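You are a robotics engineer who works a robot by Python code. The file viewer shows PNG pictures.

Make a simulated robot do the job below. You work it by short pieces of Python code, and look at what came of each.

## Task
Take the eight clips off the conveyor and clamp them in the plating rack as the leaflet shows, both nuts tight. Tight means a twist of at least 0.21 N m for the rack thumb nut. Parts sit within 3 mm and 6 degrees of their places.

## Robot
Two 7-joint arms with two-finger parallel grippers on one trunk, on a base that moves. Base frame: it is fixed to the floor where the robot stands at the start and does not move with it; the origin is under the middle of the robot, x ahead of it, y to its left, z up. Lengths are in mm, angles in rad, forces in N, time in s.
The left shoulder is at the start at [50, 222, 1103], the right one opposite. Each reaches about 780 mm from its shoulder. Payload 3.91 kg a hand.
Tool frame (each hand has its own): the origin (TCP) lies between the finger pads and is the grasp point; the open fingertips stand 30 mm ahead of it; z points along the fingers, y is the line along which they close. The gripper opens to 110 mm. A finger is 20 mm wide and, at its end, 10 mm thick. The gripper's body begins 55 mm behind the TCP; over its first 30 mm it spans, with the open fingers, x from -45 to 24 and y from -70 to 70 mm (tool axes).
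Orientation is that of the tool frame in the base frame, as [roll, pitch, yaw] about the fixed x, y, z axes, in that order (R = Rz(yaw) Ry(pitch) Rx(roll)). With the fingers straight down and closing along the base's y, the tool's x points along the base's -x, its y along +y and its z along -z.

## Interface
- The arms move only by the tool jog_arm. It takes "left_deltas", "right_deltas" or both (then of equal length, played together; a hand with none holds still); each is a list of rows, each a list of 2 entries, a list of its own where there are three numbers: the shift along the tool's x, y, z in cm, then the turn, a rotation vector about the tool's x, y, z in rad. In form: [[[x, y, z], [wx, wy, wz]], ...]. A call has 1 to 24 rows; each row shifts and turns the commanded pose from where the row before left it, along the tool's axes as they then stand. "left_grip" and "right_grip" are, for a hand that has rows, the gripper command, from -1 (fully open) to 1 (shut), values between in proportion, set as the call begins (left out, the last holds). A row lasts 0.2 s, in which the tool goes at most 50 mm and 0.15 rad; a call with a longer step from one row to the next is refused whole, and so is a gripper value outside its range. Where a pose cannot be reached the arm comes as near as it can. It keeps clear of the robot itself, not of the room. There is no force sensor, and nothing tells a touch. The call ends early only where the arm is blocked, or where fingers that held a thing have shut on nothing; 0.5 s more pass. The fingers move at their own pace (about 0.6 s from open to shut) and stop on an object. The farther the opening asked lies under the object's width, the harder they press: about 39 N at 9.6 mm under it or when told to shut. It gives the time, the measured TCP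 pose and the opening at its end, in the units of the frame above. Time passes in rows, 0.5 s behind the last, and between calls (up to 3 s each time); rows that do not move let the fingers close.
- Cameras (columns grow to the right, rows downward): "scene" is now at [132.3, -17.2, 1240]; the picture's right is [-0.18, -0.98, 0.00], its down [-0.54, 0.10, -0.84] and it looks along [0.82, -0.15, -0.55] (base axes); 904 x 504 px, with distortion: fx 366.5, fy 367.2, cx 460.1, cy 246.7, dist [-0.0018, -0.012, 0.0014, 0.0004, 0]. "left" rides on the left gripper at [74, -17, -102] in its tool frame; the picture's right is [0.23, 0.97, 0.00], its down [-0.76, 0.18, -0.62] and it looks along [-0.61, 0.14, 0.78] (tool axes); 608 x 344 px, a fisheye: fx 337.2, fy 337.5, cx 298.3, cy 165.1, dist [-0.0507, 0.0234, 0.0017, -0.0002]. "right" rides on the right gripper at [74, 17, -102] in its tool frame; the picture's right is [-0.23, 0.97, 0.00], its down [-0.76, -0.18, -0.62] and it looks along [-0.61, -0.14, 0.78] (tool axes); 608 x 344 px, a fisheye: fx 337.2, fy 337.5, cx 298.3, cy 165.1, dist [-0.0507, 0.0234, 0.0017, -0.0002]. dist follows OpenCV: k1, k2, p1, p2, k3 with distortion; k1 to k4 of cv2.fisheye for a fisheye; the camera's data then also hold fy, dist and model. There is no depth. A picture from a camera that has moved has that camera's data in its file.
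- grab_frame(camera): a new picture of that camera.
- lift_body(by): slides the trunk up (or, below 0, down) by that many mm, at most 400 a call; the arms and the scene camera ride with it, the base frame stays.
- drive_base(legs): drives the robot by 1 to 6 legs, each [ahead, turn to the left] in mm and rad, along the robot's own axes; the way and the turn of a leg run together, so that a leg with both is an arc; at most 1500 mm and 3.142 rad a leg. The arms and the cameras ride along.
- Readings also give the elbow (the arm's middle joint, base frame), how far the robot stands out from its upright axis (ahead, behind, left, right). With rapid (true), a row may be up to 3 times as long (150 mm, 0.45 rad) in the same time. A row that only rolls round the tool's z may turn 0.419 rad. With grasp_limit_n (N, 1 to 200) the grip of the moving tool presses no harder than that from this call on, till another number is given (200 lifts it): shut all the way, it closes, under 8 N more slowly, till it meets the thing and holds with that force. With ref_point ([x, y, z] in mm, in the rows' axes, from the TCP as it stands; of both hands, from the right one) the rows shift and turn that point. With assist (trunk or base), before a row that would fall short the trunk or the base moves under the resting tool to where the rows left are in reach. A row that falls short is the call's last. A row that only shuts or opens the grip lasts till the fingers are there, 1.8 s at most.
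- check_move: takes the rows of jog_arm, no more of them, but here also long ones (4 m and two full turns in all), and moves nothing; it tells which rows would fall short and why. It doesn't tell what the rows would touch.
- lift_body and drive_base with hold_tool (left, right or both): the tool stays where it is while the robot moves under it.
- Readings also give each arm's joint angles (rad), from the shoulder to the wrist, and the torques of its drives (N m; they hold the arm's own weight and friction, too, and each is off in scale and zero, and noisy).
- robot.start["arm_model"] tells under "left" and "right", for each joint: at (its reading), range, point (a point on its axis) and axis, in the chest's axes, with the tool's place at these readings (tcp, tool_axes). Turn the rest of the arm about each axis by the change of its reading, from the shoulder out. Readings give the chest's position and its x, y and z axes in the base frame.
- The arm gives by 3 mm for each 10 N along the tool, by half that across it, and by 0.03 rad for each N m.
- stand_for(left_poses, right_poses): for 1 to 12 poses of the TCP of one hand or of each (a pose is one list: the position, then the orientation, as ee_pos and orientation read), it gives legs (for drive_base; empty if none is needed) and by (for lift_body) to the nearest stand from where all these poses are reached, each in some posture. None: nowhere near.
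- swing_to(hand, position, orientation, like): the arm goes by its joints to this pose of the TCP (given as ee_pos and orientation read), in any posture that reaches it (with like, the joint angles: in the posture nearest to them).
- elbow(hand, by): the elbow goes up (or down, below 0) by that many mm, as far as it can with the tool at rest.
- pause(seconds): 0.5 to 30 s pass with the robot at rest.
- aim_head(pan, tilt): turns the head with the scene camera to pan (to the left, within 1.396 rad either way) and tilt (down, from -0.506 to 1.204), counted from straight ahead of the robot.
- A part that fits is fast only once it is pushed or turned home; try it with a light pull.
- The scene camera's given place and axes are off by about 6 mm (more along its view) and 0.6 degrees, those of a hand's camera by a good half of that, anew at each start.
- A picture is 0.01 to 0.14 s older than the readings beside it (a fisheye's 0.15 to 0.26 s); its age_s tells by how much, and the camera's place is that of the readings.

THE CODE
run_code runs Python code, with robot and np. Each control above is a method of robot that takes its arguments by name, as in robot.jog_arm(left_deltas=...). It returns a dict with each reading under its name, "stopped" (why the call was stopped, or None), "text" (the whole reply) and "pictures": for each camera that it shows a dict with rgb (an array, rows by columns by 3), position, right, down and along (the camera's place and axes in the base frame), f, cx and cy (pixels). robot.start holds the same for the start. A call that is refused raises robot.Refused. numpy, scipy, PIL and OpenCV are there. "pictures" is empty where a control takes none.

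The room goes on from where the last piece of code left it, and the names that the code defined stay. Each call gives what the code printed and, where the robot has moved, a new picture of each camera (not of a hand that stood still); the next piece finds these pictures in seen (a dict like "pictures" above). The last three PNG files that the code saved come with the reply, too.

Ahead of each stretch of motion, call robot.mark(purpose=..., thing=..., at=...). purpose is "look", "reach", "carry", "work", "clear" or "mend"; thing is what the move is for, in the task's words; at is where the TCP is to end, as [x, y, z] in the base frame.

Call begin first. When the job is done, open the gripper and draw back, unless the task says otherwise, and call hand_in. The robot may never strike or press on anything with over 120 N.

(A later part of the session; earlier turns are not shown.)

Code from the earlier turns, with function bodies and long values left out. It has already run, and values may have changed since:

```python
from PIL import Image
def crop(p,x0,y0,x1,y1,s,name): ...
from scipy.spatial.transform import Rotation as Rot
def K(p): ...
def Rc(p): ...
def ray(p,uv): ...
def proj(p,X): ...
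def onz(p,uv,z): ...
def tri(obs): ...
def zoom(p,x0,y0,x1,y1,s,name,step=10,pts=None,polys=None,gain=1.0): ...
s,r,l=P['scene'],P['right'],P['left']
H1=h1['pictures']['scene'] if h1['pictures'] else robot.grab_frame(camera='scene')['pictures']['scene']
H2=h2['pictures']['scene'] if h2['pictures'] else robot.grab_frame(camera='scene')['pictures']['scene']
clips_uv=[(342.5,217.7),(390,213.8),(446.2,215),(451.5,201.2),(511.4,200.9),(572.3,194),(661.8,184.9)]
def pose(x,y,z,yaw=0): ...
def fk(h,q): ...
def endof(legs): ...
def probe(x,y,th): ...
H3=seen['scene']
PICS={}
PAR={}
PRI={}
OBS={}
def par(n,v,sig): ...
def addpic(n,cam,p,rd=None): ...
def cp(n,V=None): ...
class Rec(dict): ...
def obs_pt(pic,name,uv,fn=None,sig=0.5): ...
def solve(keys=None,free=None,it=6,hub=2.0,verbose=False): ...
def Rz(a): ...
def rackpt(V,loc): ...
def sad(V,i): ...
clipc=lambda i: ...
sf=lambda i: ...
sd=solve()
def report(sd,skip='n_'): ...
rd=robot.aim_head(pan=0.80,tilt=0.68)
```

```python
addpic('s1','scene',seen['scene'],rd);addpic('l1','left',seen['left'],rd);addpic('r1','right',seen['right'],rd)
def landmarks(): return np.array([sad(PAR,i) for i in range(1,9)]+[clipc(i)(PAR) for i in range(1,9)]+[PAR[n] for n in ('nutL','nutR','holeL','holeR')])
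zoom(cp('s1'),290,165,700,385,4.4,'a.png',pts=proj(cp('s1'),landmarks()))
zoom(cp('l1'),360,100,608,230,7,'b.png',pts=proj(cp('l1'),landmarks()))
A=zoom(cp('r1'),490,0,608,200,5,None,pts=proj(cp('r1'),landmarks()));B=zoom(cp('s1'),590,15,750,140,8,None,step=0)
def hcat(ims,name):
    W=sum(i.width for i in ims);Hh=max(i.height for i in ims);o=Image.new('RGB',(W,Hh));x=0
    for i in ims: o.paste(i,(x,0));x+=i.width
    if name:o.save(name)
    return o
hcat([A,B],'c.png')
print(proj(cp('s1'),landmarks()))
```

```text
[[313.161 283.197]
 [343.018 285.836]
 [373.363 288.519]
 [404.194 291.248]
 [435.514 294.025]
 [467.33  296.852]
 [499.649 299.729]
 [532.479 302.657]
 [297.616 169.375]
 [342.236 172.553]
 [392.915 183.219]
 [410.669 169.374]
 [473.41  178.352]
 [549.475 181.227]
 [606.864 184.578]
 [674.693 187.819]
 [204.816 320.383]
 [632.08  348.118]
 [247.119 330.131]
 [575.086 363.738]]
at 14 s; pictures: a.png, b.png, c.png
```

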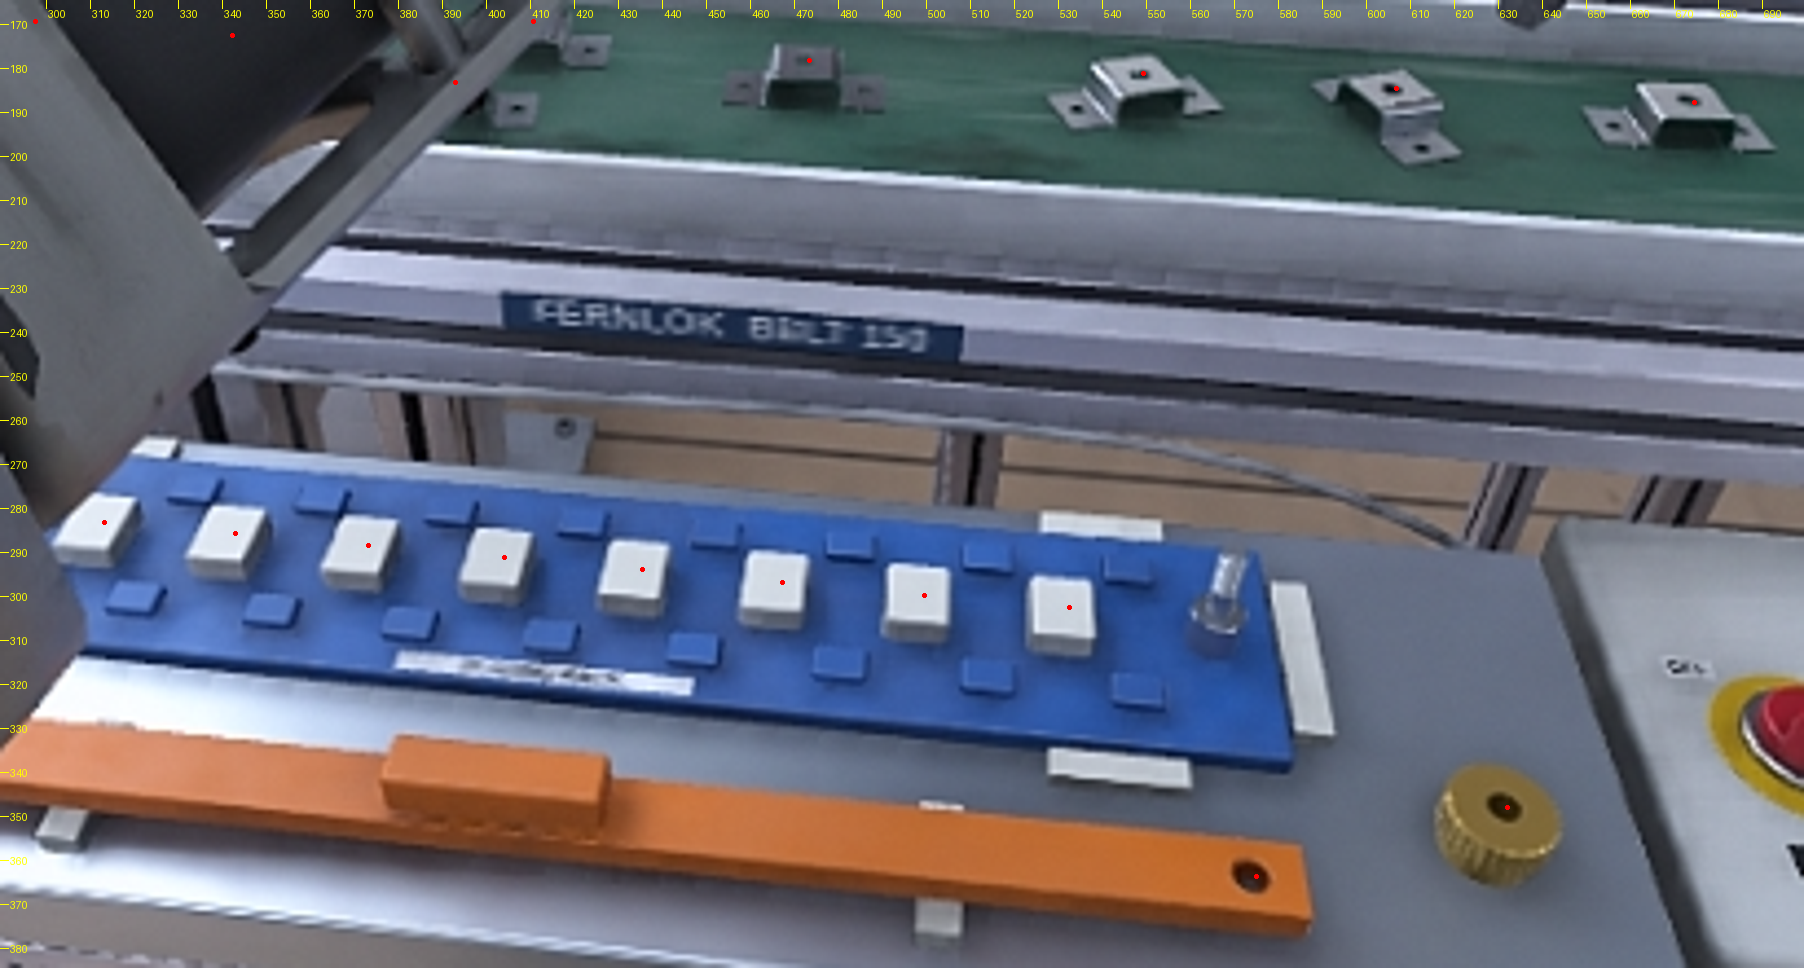

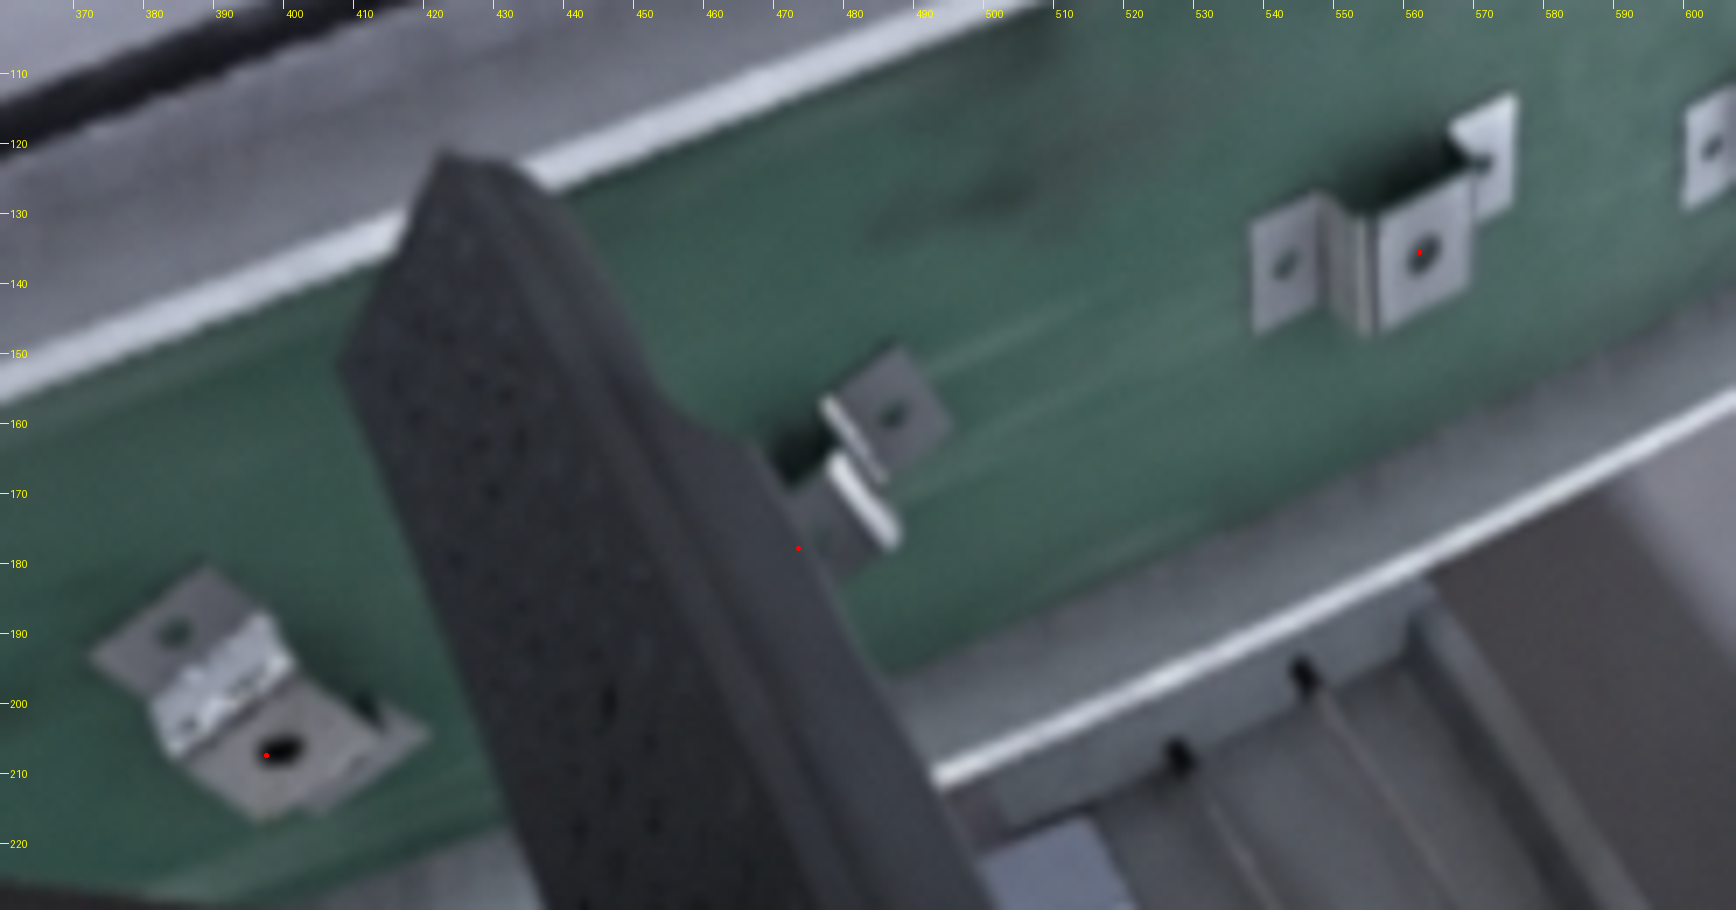

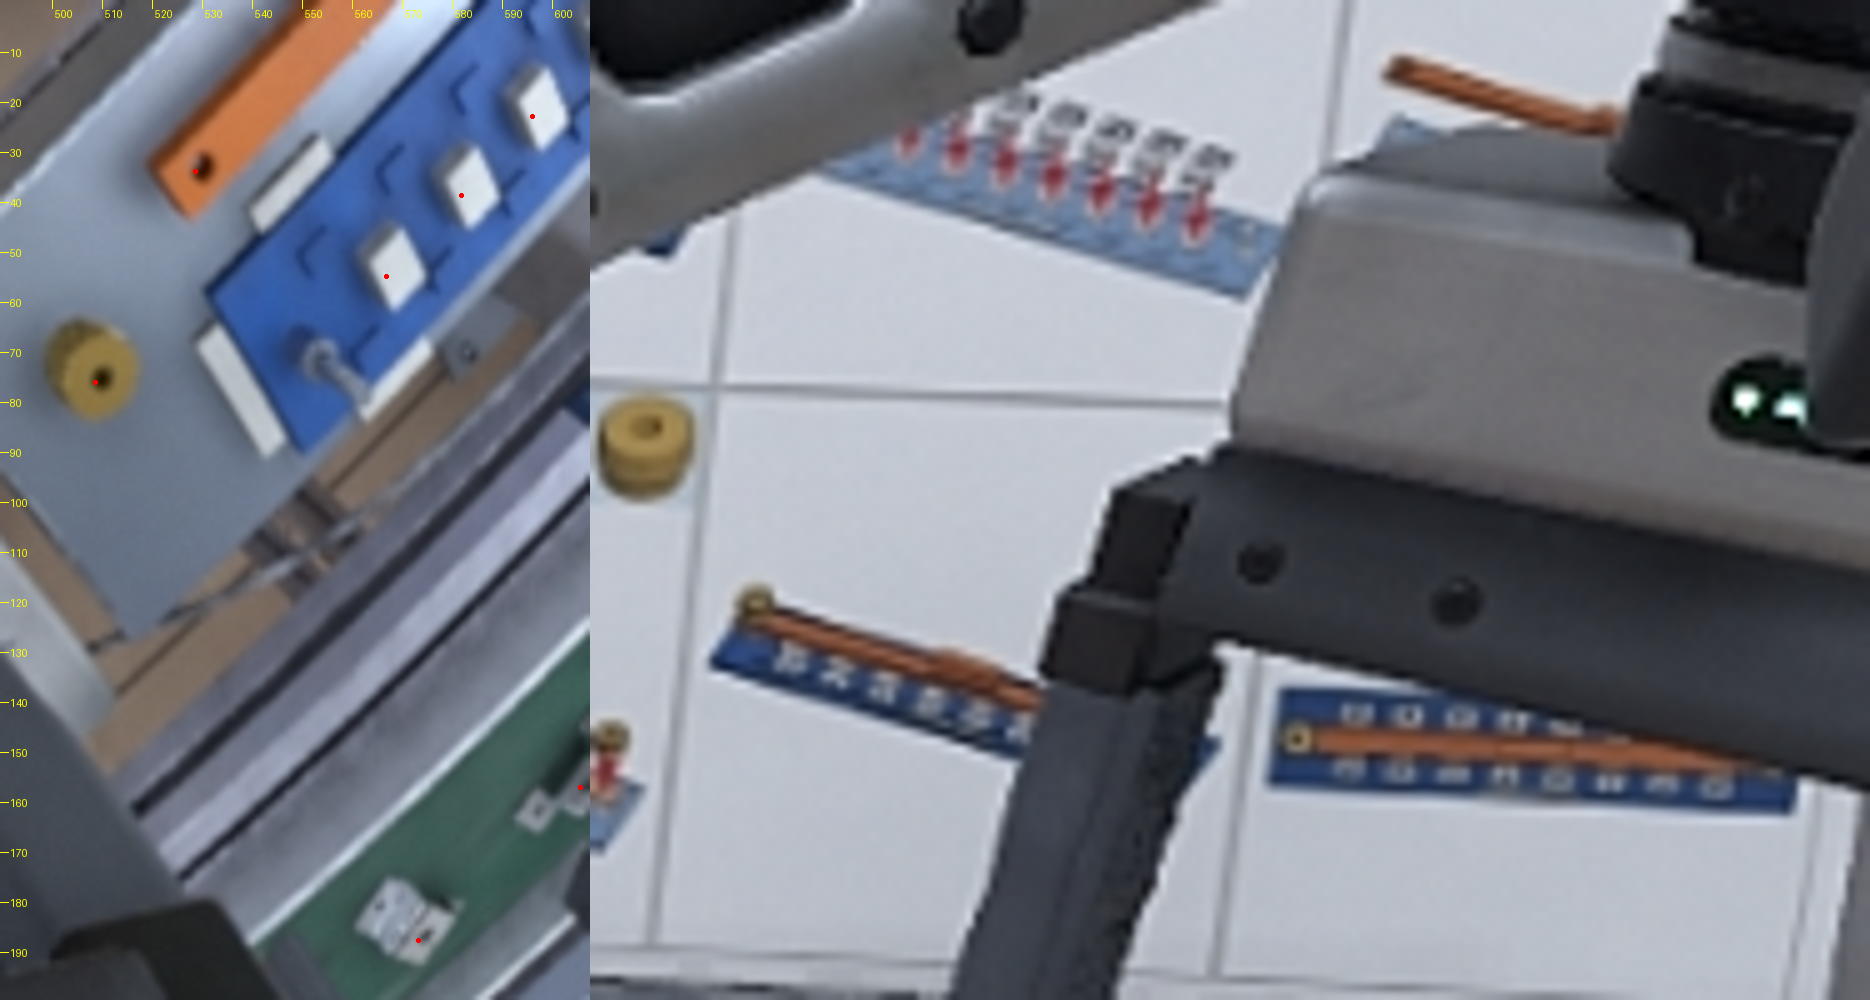

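```python
# clip dims: half width, half length, crown half length, height to flange top, flange hole offset
par('cd',[13.5,33,15,13,24.5],3)
def clippt(V,i,loc): c=V[f'clip{i}']; return np.array(loc,float)@Rz(c[2]).T+np.r_[c[:2],V['zclip']]
fh=lambda i,sg:(lambda V:clippt(V,i,[0,sg*V['cd'][4],-V['cd'][3]]))
fc=lambda i,sx,sy:(lambda V:clippt(V,i,[sx*V['cd'][0],sy*V['cd'][1],-V['cd'][3]-0.5]))
for pic,i,sg,uv in [('s0',1,-1,(351,228.7)),('s0',2,-1,(402.6,222.8)),('s0',3,1,(433.6,223.7)),('s0',3,-1,(459,219)),('s0',4,1,(439.5,209.2)),('s0',4,-1,(463.3,205.8)),('s0',6,1,(562.9,202.6)),('s0',8,1,(649.8,191.3)),('s0',5,1,(499,208.4)),
 ('h1',1,-1,(465,319.8)),('h1',2,-1,(515.8,321.3)),('h1',7,-1,(779.2,334.6)),('h1',6,1,(698,326.8)),('h3',6,1,(20.7,345)),('h3',7,-1,(115.2,296.6)),
 ('s1',3,-1,(407,189.2)),('s1',4,-1,(423.4,175.9)),('s1',5,1,(458.3,184.4)),('s1',5,-1,(486.2,185.3)),('s1',6,1,(534.2,189.3)),('s1',7,-1,(612.7,198.2)),('s1',8,1,(656.2,193.2)),
 ('l1',7,-1,(384.3,190.1)),('l1',6,1,(487,159)),('l1',5,-1,(543.2,137.2)),('l1',3,-1,(604.2,120.5))]: obs_pt(pic,f'fh{i}{sg}',uv,fh(i,sg))
for pic,i,sx,sy,uv in [('l1',7,1,-1,(371.8,193.2)),('l1',7,-1,-1,(389,180.2)),('l1',7,-1,1,(421.2,204.5)),('l1',7,1,1,(405,216)),('l1',5,-1,-1,(538,131.3)),('l1',5,1,-1,(538.8,147.5)),('l1',5,-1,1,(576,112.8)),('l1',6,-1,1,(488,148.5)),('l1',6,1,1,(496,160.5)),
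  ('s0',1,1,-1,(359.5,228.5)),('s0',1,-1,-1,(346.2,233.8)),('s0',2,1,-1,(410.3,220.3)),('s0',2,-1,-1,(402.5,227.4)),('s0',2,-1,1,(373,219.7))]: obs_pt(pic,f'fc{i}{sx}{sy}',uv,fc(i,sx,sy),0.7)
for pic,i,uv in [('s1',5,(472.6,178.1)),('s1',6,(548.6,181.1)),('s1',7,(605.8,184.4)),('s1',8,(673.3,187.1)),('l1',7,(399.3,206.8)),('l1',5,(562.8,136)),('r1',7,(574.4,186.6))]: obs_pt(pic,f'c{i}',uv,clipc(i))
for i,uv in {2:(341.4,285.8),3:(371.8,288.2),4:(402.5,290.9),5:(433.8,293.7),6:(465.7,296.3),7:(498,299.3),8:(530.8,302.2)}.items(): obs_pt('s1',f's{i}',uv,sf(i))
for i,uv in {8:(568.6,53),7:(583.3,36.7),6:(597.7,21)}.items(): obs_pt('r1',f's{i}',uv,sf(i))
for pic,n,uv in [('s1','nutR',(631.5,347.7)),('s1','holeR',(573.8,363.6)),('r1','nutR',(510,75.2)),('r1','holeR',(530,32.8))]: obs_pt(pic,n,uv)
sd=solve();report(sd)
print({k:np.round(f(PAR),1).tolist() for k,f in OBS.items() if abs(f(PAR)).max()>1.5})
```

```text
cd [13.076 32.227 15.    12.569 24.505] +- [0.309 0.348 3.    0.291 0.247]
clip1 [742.853  88.104  -0.981] +- [1.85  1.228 0.03 ]
clip2 [743.109   3.073  -0.599] +- [1.79  1.135 0.029]
clip3 [721.124 -97.287   0.245] +- [1.658 1.115 0.039]
clip4 [ 772.241 -114.219    0.121] +- [1.821 1.178 0.047]
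clip5 [ 755.687 -230.057    0.072] +- [1.501 1.183 0.017]
clip6 [ 765.86  -360.869    0.407] +- [1.609 1.236 0.022]
clip7 [ 768.776 -456.897   -1.115] +- [1.592 1.294 0.012]
clip8 [ 776.433 -568.65     0.068] +- [2.08  1.628 0.057]
holeL [435.992  13.64  856.721] +- [1.107 0.852 1.584]
holeR [ 447.212 -385.503  856.723] +- [1.091 1.046 1.572]
m_left [-3.763 -1.002 -2.206  0.006 -0.003  0.001] +- [1.179 1.385 1.505 0.003 0.002 0.002]
m_right [ 0.279 -2.412 -0.719 -0.005  0.001  0.004] +- [1.418 1.584 1.384 0.003 0.003 0.002]
m_scene [ 0.384 -0.334  8.373  0.007  0.006  0.007] +- [0.822 1.014 0.823 0.002 0.001 0.001]
nutL [442.113  76.31  856.739] +- [1.172 0.914 1.626]
nutR [ 478.999 -455.327  856.732] +- [1.232 1.173 1.615]
rack [ 529.994 -183.374  856.427    0.028   43.929] +- [1.048 0.888 1.466 0.002 0.093]
zclip [913.874] +- [1.651]
{('h1', 'c3'): [-0.1, -1.9], ('s1', 'fh3-1'): [1.4, -1.7], ('l1', 'fh3-1'): [23.3, -65.4]}
at 14 s; pictures: none, as the robot has not moved
```

```python
del OBS[('l1','fh3-1')]; obs_pt('l1','fh4-1',(604.2,120.5),fh(4,-1))
sd=solve();report(sd)
R0=np.diag([-1.,1,-1])
def Rt(yaw): return Rz(yaw)@R0
def cur(h,d=None):
    d=rd if d is None else d
    return np.array(d[h+'_ee_pos'],float),Rot.from_euler('xyz',d[h+'_orientation']).as_matrix()
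def yawof(R): M=R@R0; return np.arctan2(M[1,0],M[0,0])
def plan(p0,Ra,pts,Rb,vmax=42,wmax=0.14,rad=25,rot=(0,1),n=None,nmin=1):
    P_=[np.array(p0,float)]+[np.array(p,float) for p in pts];D=[P_[0]]
    for i in range(1,len(P_)-1):
        a,b,c=P_[i-1:i+2];la,lc=np.linalg.norm(a-b),np.linalg.norm(c-b)
        A=b+(a-b)/la*min(rad,la*.5);C=b+(c-b)/lc*min(rad,lc*.5)
        D+=[(1-t)**2*A+2*t*(1-t)*b+t*t*C for t in np.linspace(0,1,12)]
    D=np.array(D+[P_[-1]]);sl=np.r_[0,np.cumsum(np.linalg.norm(np.diff(D,axis=0),axis=1)+1e-9)]
    w=Rot.from_matrix(Ra.T@Rb).as_rotvec()
    ease=lambda t:0.45*t+0.55*(3*t*t-2*t**3)
    for N in ([n] if n else range(nmin,25)):
        t=np.linspace(0,1,N+1);e=ease(t)
        X=np.array([np.interp(e*sl[-1],sl,D[:,k]) for k in range(3)]).T
        fr=np.clip((t-rot[0])/(rot[1]-rot[0]),0,1);fr=0.6*fr+0.4*ease(fr)
        if np.linalg.norm(np.diff(X,axis=0),axis=1).max()<=vmax and np.diff(fr).max()*np.linalg.norm(w)<=wmax: break
    rows=[]
    for k in range(N):
        Rk=Ra@Rot.from_rotvec(w*fr[k]).as_matrix()
        rows.append([(Rk.T@(X[k+1]-X[k])/10).tolist(),(w*(fr[k+1]-fr[k])).tolist()])
    return rows
def status(h):
    p,R=cur(h);print(h,'t',rd['time_s'],'p',p,'yaw %.4f'%yawof(R),'tilt',R[:2,2],'w',rd[h+'_width'],'\n  q',rd[h+'_joint angles'],'tau',rd[h+'_joint torques'],'elbow',rd[h+'_elbow'],'STOP:',rd['stopped'])
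def rows_to(h,pts,yaw=None,**k):
    p,R=cur(h);Rb=R if yaw is None else (Rt(yaw) if np.ndim(yaw)==0 else yaw)
    return plan(p,R,pts,Rb,**k)
def jog(h,rows,w=None,lim=None,show=True,**kw):
    global rd
    a={h+'_deltas':rows}
    if w is not None: a[h+'_grip']=float(1-w/55)
    if lim is not None: a['grasp_limit_n']=lim
    rd=robot.jog_arm(**a,**kw)
    if show: status(h)
    return rd
def go(h,pts,yaw=None,w=None,lim=None,check=True,**k):
    rows=rows_to(h,pts,yaw,**k)
    if check:
        c=robot.check_move(**{h+'_deltas':rows});print('check:',len(rows),c['text'])
        if OKTXT and c['text']!=OKTXT: raise RuntimeError('check failed')
    return jog(h,rows,w,lim)
c=PAR['clip3']
rows=rows_to('left',[[c[0],c[1],978]],c[2])
ck=robot.check_move(left_deltas=rows);print(len(rows),ck)
```

```text
cd [13.02  32.1   15.    12.524 24.442] +- [0.309 0.345 3.    0.291 0.246]
clip1 [742.554  87.86   -0.981] +- [1.847 1.227 0.03 ]
clip2 [742.841   2.864  -0.597] +- [1.787 1.133 0.029]
clip3 [719.542 -97.031   0.183] +- [1.66  1.112 0.041]
clip4 [ 772.203 -114.541    0.121] +- [1.773 1.176 0.041]
clip5 [ 756.271 -230.799    0.076] +- [1.499 1.171 0.017]
clip6 [ 766.125 -361.4      0.405] +- [1.608 1.231 0.022]
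clip7 [ 768.915 -457.378   -1.117] +- [1.592 1.291 0.012]
clip8 [ 776.562 -569.192    0.066] +- [2.081 1.625 0.057]
holeL [435.919  13.522 856.597] +- [1.107 0.852 1.581]
holeR [ 447.176 -385.842  856.602] +- [1.091 1.044 1.569]
m_left [-2.625 -0.48  -1.455  0.005 -0.    -0.   ] +- [1.148 1.384 1.492 0.003 0.002 0.002]
m_right [ 0.243 -2.554 -0.806 -0.005  0.001  0.003] +- [1.419 1.583 1.382 0.003 0.003 0.002]
m_scene [ 0.299 -0.13   8.298  0.007  0.005  0.007] +- [0.822 1.015 0.821 0.002 0.001 0.001]
nutL [442.008  76.183 856.654] +- [1.172 0.914 1.623]
nutR [ 478.954 -455.707  856.651] +- [1.232 1.171 1.612]
rack [ 530.146 -183.636  856.107    0.028   43.974] +- [1.048 0.887 1.462 0.002 0.093]
zclip [913.83] +- [1.647]
14 {'stopped': None, 'text': 'every row is in reach', 'every row is in reach': '', 'pictures': {}}
at 14 s; pictures: scene
```

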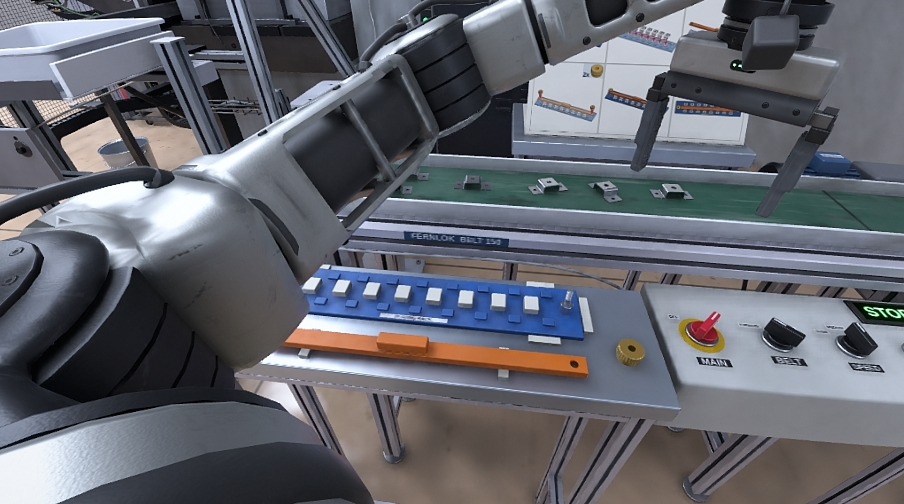

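```python
OKTXT='every row is in reach'
c=PAR['clip3']
robot.mark(purpose="reach",thing="clip",at=[c[0],c[1],935])
go('left',[[c[0]-10,c[1]-20,1005],[c[0],c[1],975]],c[2],w=50,rad=60)
```

```text
check: 14 every row is in reach
left t 17.5 p [718.  -97.  974.5] yaw 0.1826 tilt [ 0.    -0.003] w 49.5 
  q [1.686, 1.391, -1.504, 1.339, 1.548, -1.747, 0.794] tau [7.96, -0.79, 6.03, -0.7, -0.06, -0.05, -0.11] elbow [473.6, 49.0, 1112.4] STOP: None
at 17 s; pictures: scene, left
```

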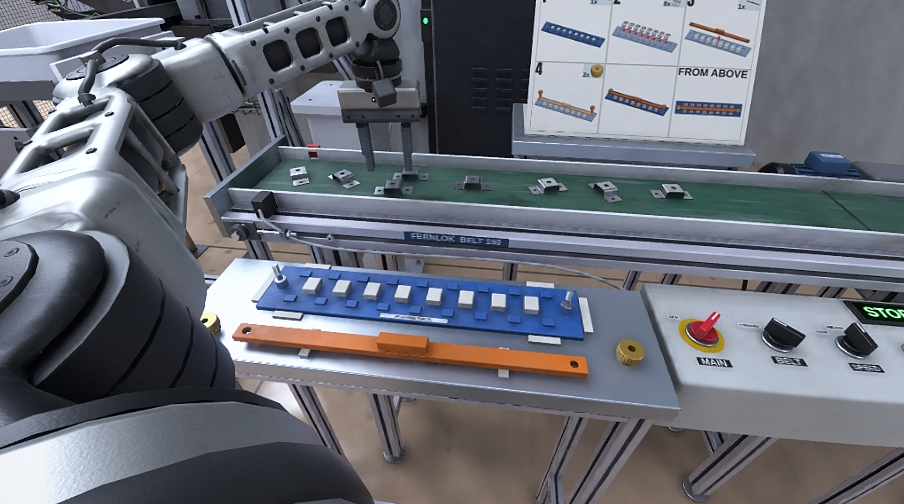

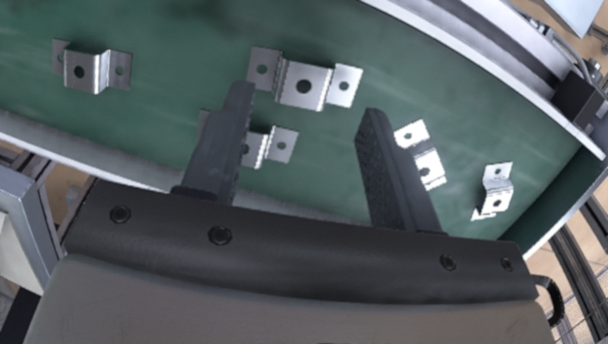

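```python
def snap(n,cam,k=4):
    ps=[robot.grab_frame(camera=cam) for _ in range(k)]
    p=dict(ps[-1]['pictures'][cam]); p['rgb']=np.mean([q['pictures'][cam]['rgb'].astype(float) for q in ps],0).round().astype(np.uint8)
    addpic(n,cam,p,ps[-1] if 'left_ee_pos' in ps[-1] else rd); return ps
ps=snap('l2','left');print(ps[0]['text']);print([q['pictures']['left']['position'] for q in ps]);snap('s2','scene')
def clipwire(fn,V=None):
    V=PAR if V is None else V
    w,L,C,H,F=V['cd'];out=[]
    prof=[(-L,-H),(-C,-H),(-C,0),(C,0),(C,-H),(L,-H)]
    for sx in (-1,1): out.append([[sx*w,y,z] for y,z in prof])
    for y,z in prof: out.append([[-w,y,z],[w,y,z]])
    t=np.linspace(0,2*np.pi,20)
    for y,z,r_ in ((0,0,3.5),(F,-H,2.5),(-F,-H,2.5)): out.append(np.c_[r_*np.cos(t),y+r_*np.sin(t),z+0*t])
    return [fn(np.array(o,float)) for o in out]
def cw(pic,ids): return [proj(cp(pic),o) for i in ids for o in clipwire(lambda X:clippt(PAR,i,X))]
zoom(cp('l2'),220,30,400,180,8,'a.png',polys=cw('l2',[3,4]))
hcat([zoom(cp('l2'),40,20,150,130,7,None,polys=cw('l2',[5])),zoom(cp('l2'),380,110,530,230,7,None,polys=cw('l2',[1,2]))],'b.png')
zoom(cp('s2'),280,115,440,205,10,'c.png',polys=cw('s2',[1,2,3]))
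```

```text
taken
[array([ 648.8, -128.3, 1076.9]), array([ 648.8, -128.3, 1076.9]), array([ 648.8, -128.3, 1076.9]), array([ 648.8, -128.3, 1076.9])]
at 17 s; pictures: a.png, b.png, c.png
```

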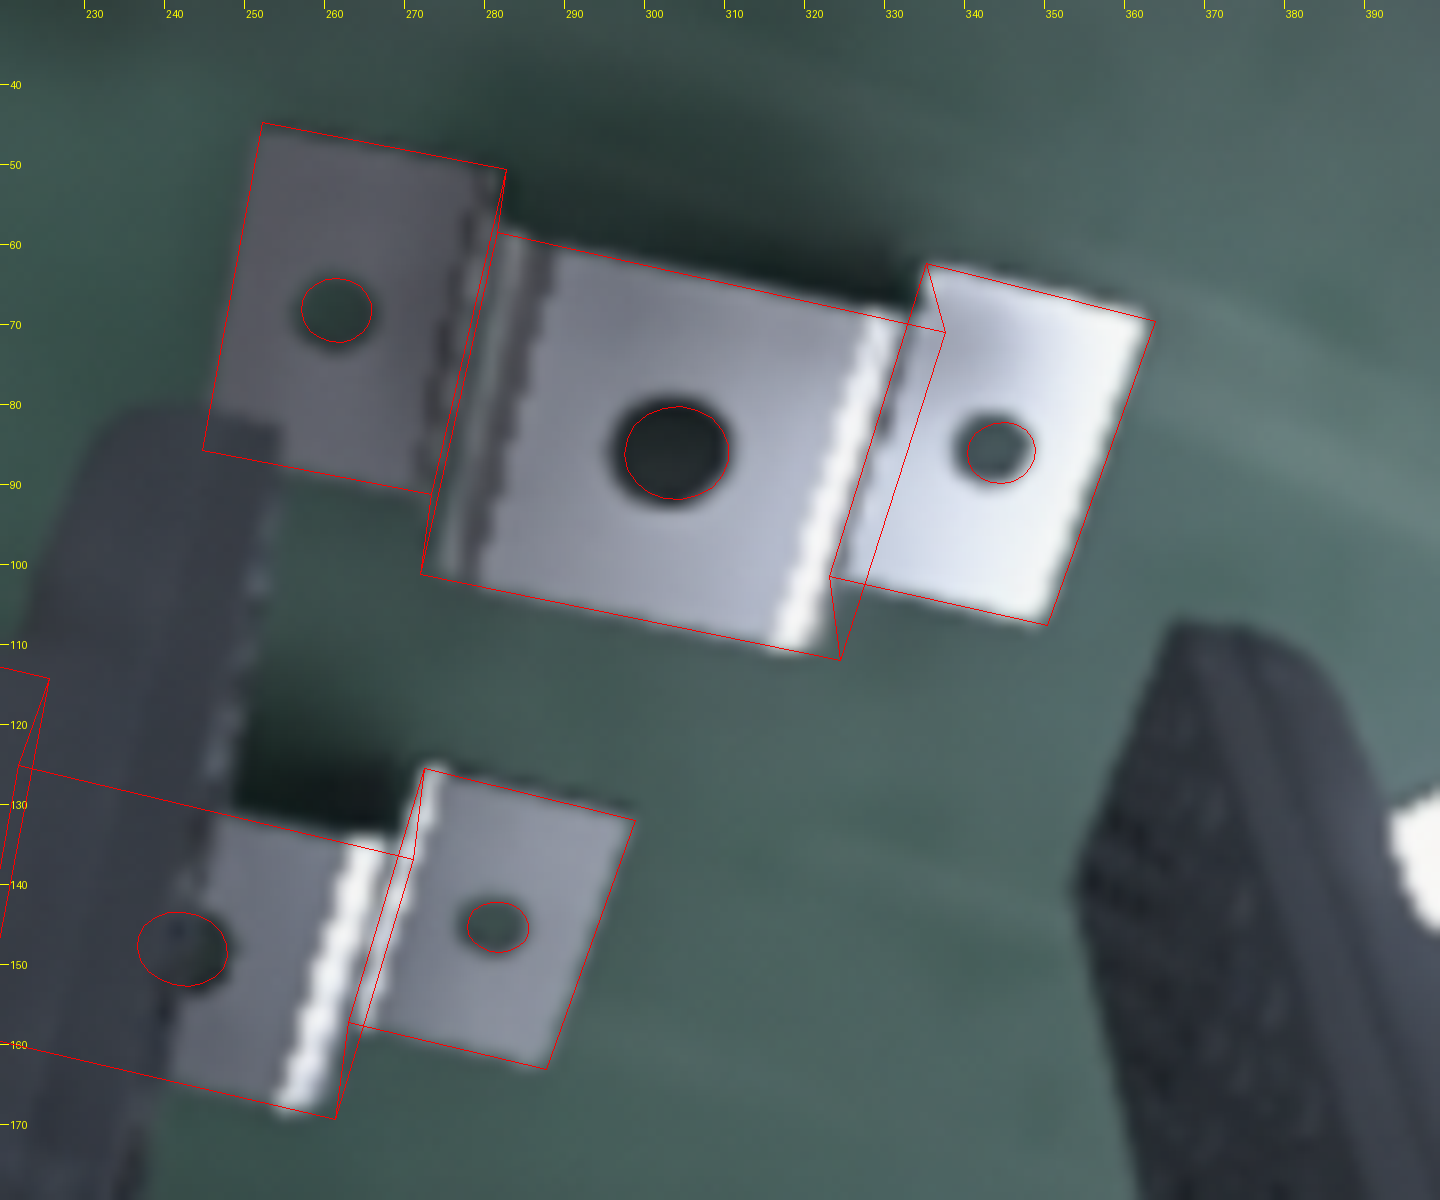

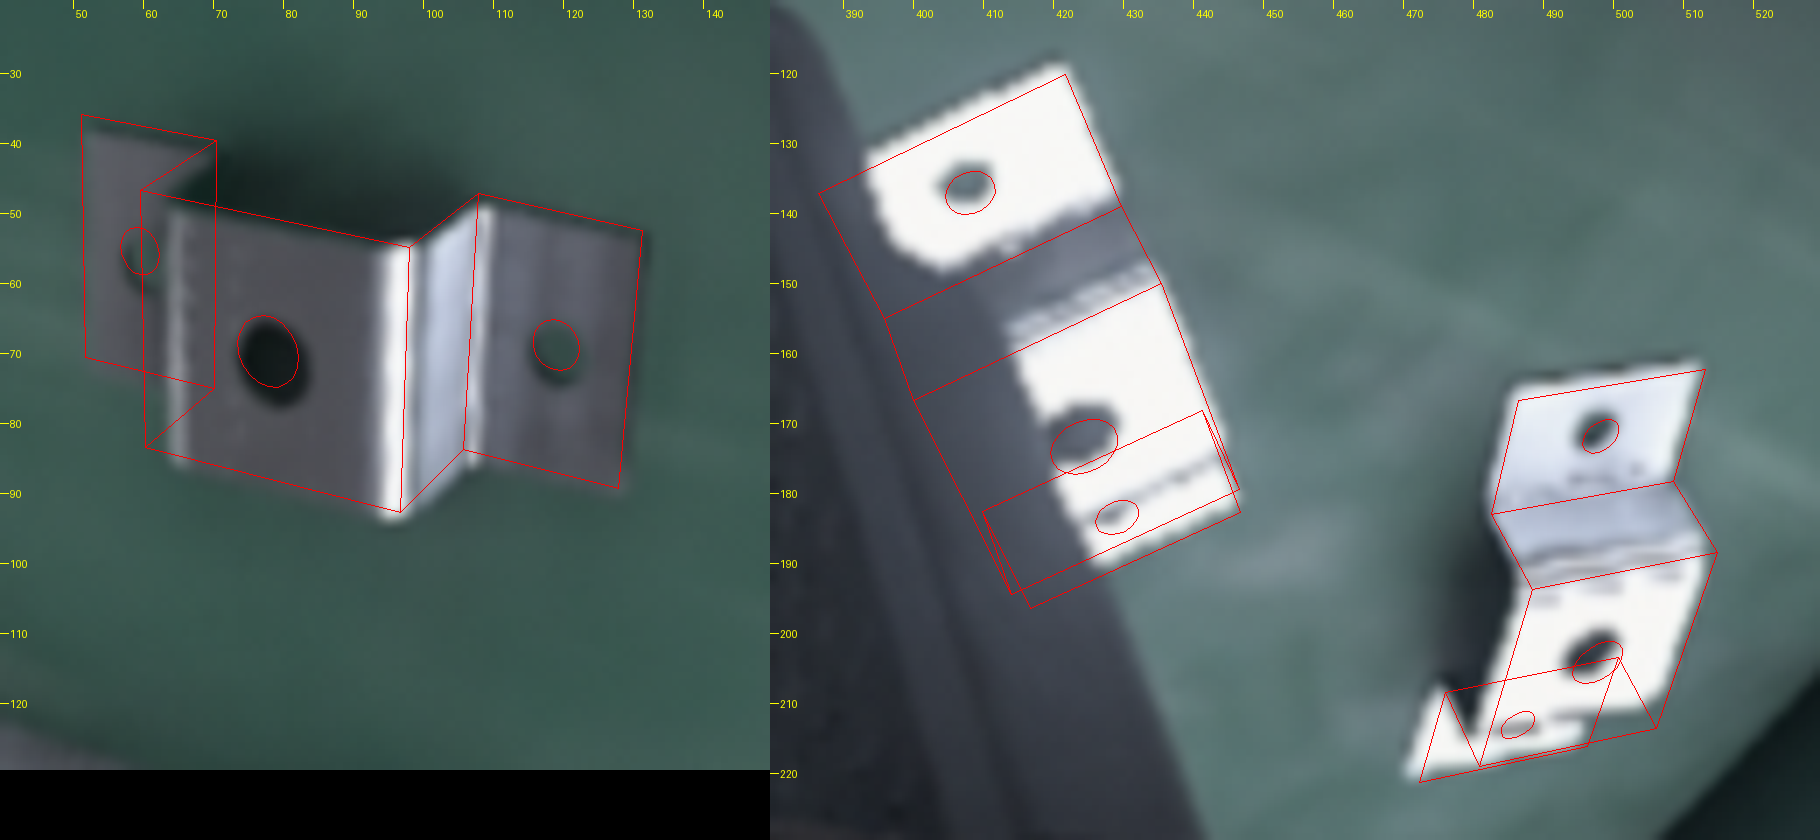

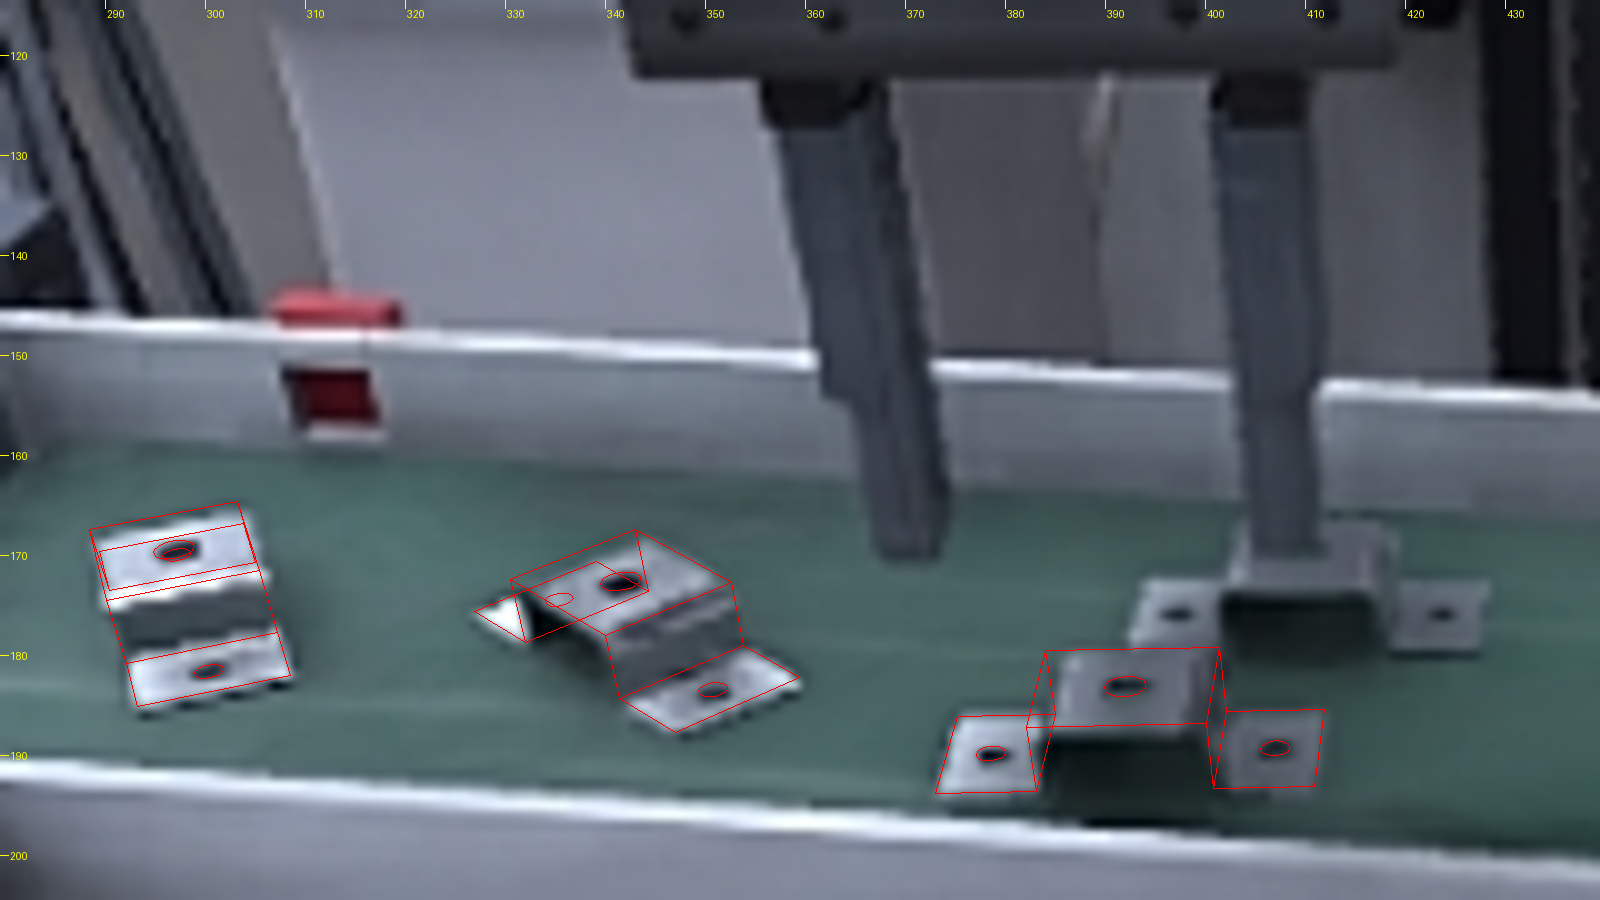

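```python
for pic,i,uv in [('l2',3,(303.4,86.0)),('l2',5,(78.9,71.4)),('l2',1,(497.2,203)),('l2',2,(424,172)),('s2',1,(297.2,169.6)),('s2',2,(341.6,172.8)),('s2',3,(391.9,183.0))]: obs_pt(pic,f'c{i}',uv,clipc(i),0.35)
for pic,i,sg,uv in [('l2',3,-1,(261.3,68.8)),('l2',3,1,(343.6,85.8)),('l2',4,1,(281.3,145.3)),('l2',5,1,(119.2,70.5)),('l2',2,-1,(407.5,135.9)),('l2',1,-1,(497.6,171)),('s2',1,-1,(300.4,181.6)),('s2',2,-1,(350.8,183.6)),('s2',3,1,(378.6,189.9)),('s2',4,1,(397.3,175.9))]: obs_pt(pic,f'fh{i}{sg}',uv,fh(i,sg),0.35)
for pic,i,sx,sy,uv in [('l2',3,-1,-1,(251.8,45.8)),('l2',3,-1,1,(363.2,69.2)),('l2',3,1,1,(349.6,108)),('l2',4,-1,1,(298.7,132)),('l2',4,1,1,(287.8,163.3)),('l2',5,-1,1,(132,53.6)),('l2',5,1,1,(128.7,90.3)),('l2',5,-1,-1,(51.5,38.2)),('l2',2,-1,-1,(421.7,118)),('l2',1,-1,-1,(513,160.8)),('l2',1,1,-1,(485.6,164.8)),('l2',1,1,1,(470,221))]:
    sx2=sx if i>2 else -sx
    e=[np.linalg.norm(proj(cp(pic),fc(i,q,sy)(PAR))-uv) for q in (-1,1)];q=(-1,1)[int(np.argmin(e))]
    obs_pt(pic,f'fc{i}{q}{sy}',uv,fc(i,q,sy),0.6)
sd=solve();report(sd)
print({k:np.round(f(PAR),1).tolist() for k,f in OBS.items() if abs(f(PAR)).max()>1.8})
def toolpt(pic,h,loc): p,R=cur(h,PICS[pic][2]); return np.array(loc,float)@R.T+p
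def fingerwire(pic,h):
    w=PICS[pic][2][h+'_width']/2;out=[]
    for sg in (-1,1): out+= [[[10,sg*w,0],[10,sg*w,30],[-10,sg*w,30],[-10,sg*w,0]],[[10,sg*w,30],[10,sg*(w+10),30],[-10,sg*(w+10),30],[-10,sg*w,30]]]
    return [proj(cp(pic),toolpt(pic,h,o)) for o in out]
zoom(cp('l2'),200,60,420,200,7,'a.png',polys=fingerwire('l2','left'),gain=1.5)
hcat([zoom(cp('s2'),350,140,420,180,12,None,polys=fingerwire('s2','left'),gain=1.4),zoom(cp('h1'),340,270,460,335,8,None,polys=fingerwire('h1','left') if PICS['h1'][2] else None,gain=1.4)],'b.png')
zoom(cp('l1'),140,50,460,200,5,'c.png',polys=fingerwire('l1','left'),gain=1.5)
```

```text
cd [13.169 32.292 15.    12.36  24.36 ] +- [0.128 0.143 3.    0.172 0.113]
clip1 [742.615  88.19   -1.002] +- [1.147 0.957 0.009]
clip2 [742.481   3.401  -0.601] +- [1.092 0.917 0.01 ]
clip3 [719.921 -96.342   0.188] +- [1.    0.87  0.005]
clip4 [ 772.862 -113.796    0.127] +- [1.124 0.922 0.013]
clip5 [ 757.536 -229.985    0.084] +- [1.037 0.926 0.007]
clip6 [ 767.079 -360.862    0.402] +- [1.239 1.036 0.021]
clip7 [ 769.98  -457.013   -1.117] +- [1.195 1.117 0.011]
clip8 [ 777.858 -568.86     0.067] +- [1.783 1.398 0.056]
holeL [436.003  13.901 856.376] +- [0.97  0.747 1.528]
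holeR [ 447.67  -385.552  856.38 ] +- [0.965 0.918 1.516]
m_left [-1.814  0.201 -1.836  0.005  0.    -0.001] +- [0.942 1.124 1.347 0.003 0.002 0.001]
m_right [ 0.488 -2.479 -0.657 -0.005  0.001  0.004] +- [1.405 1.579 1.354 0.003 0.003 0.002]
m_scene [0.216 0.034 8.443 0.006 0.006 0.008] +- [0.776 1.    0.787 0.002 0.001 0.001]
nutL [442.035  76.582 856.418] +- [1.029 0.802 1.566]
nutR [ 479.559 -455.43   856.413] +- [1.097 1.039 1.555]
rack [ 530.461 -183.192  855.906    0.029   43.993] +- [0.831 0.748 1.404 0.002 0.081]
zclip [913.441] +- [1.563]
{}
at 17 s; pictures: a.png, b.png, c.png
```

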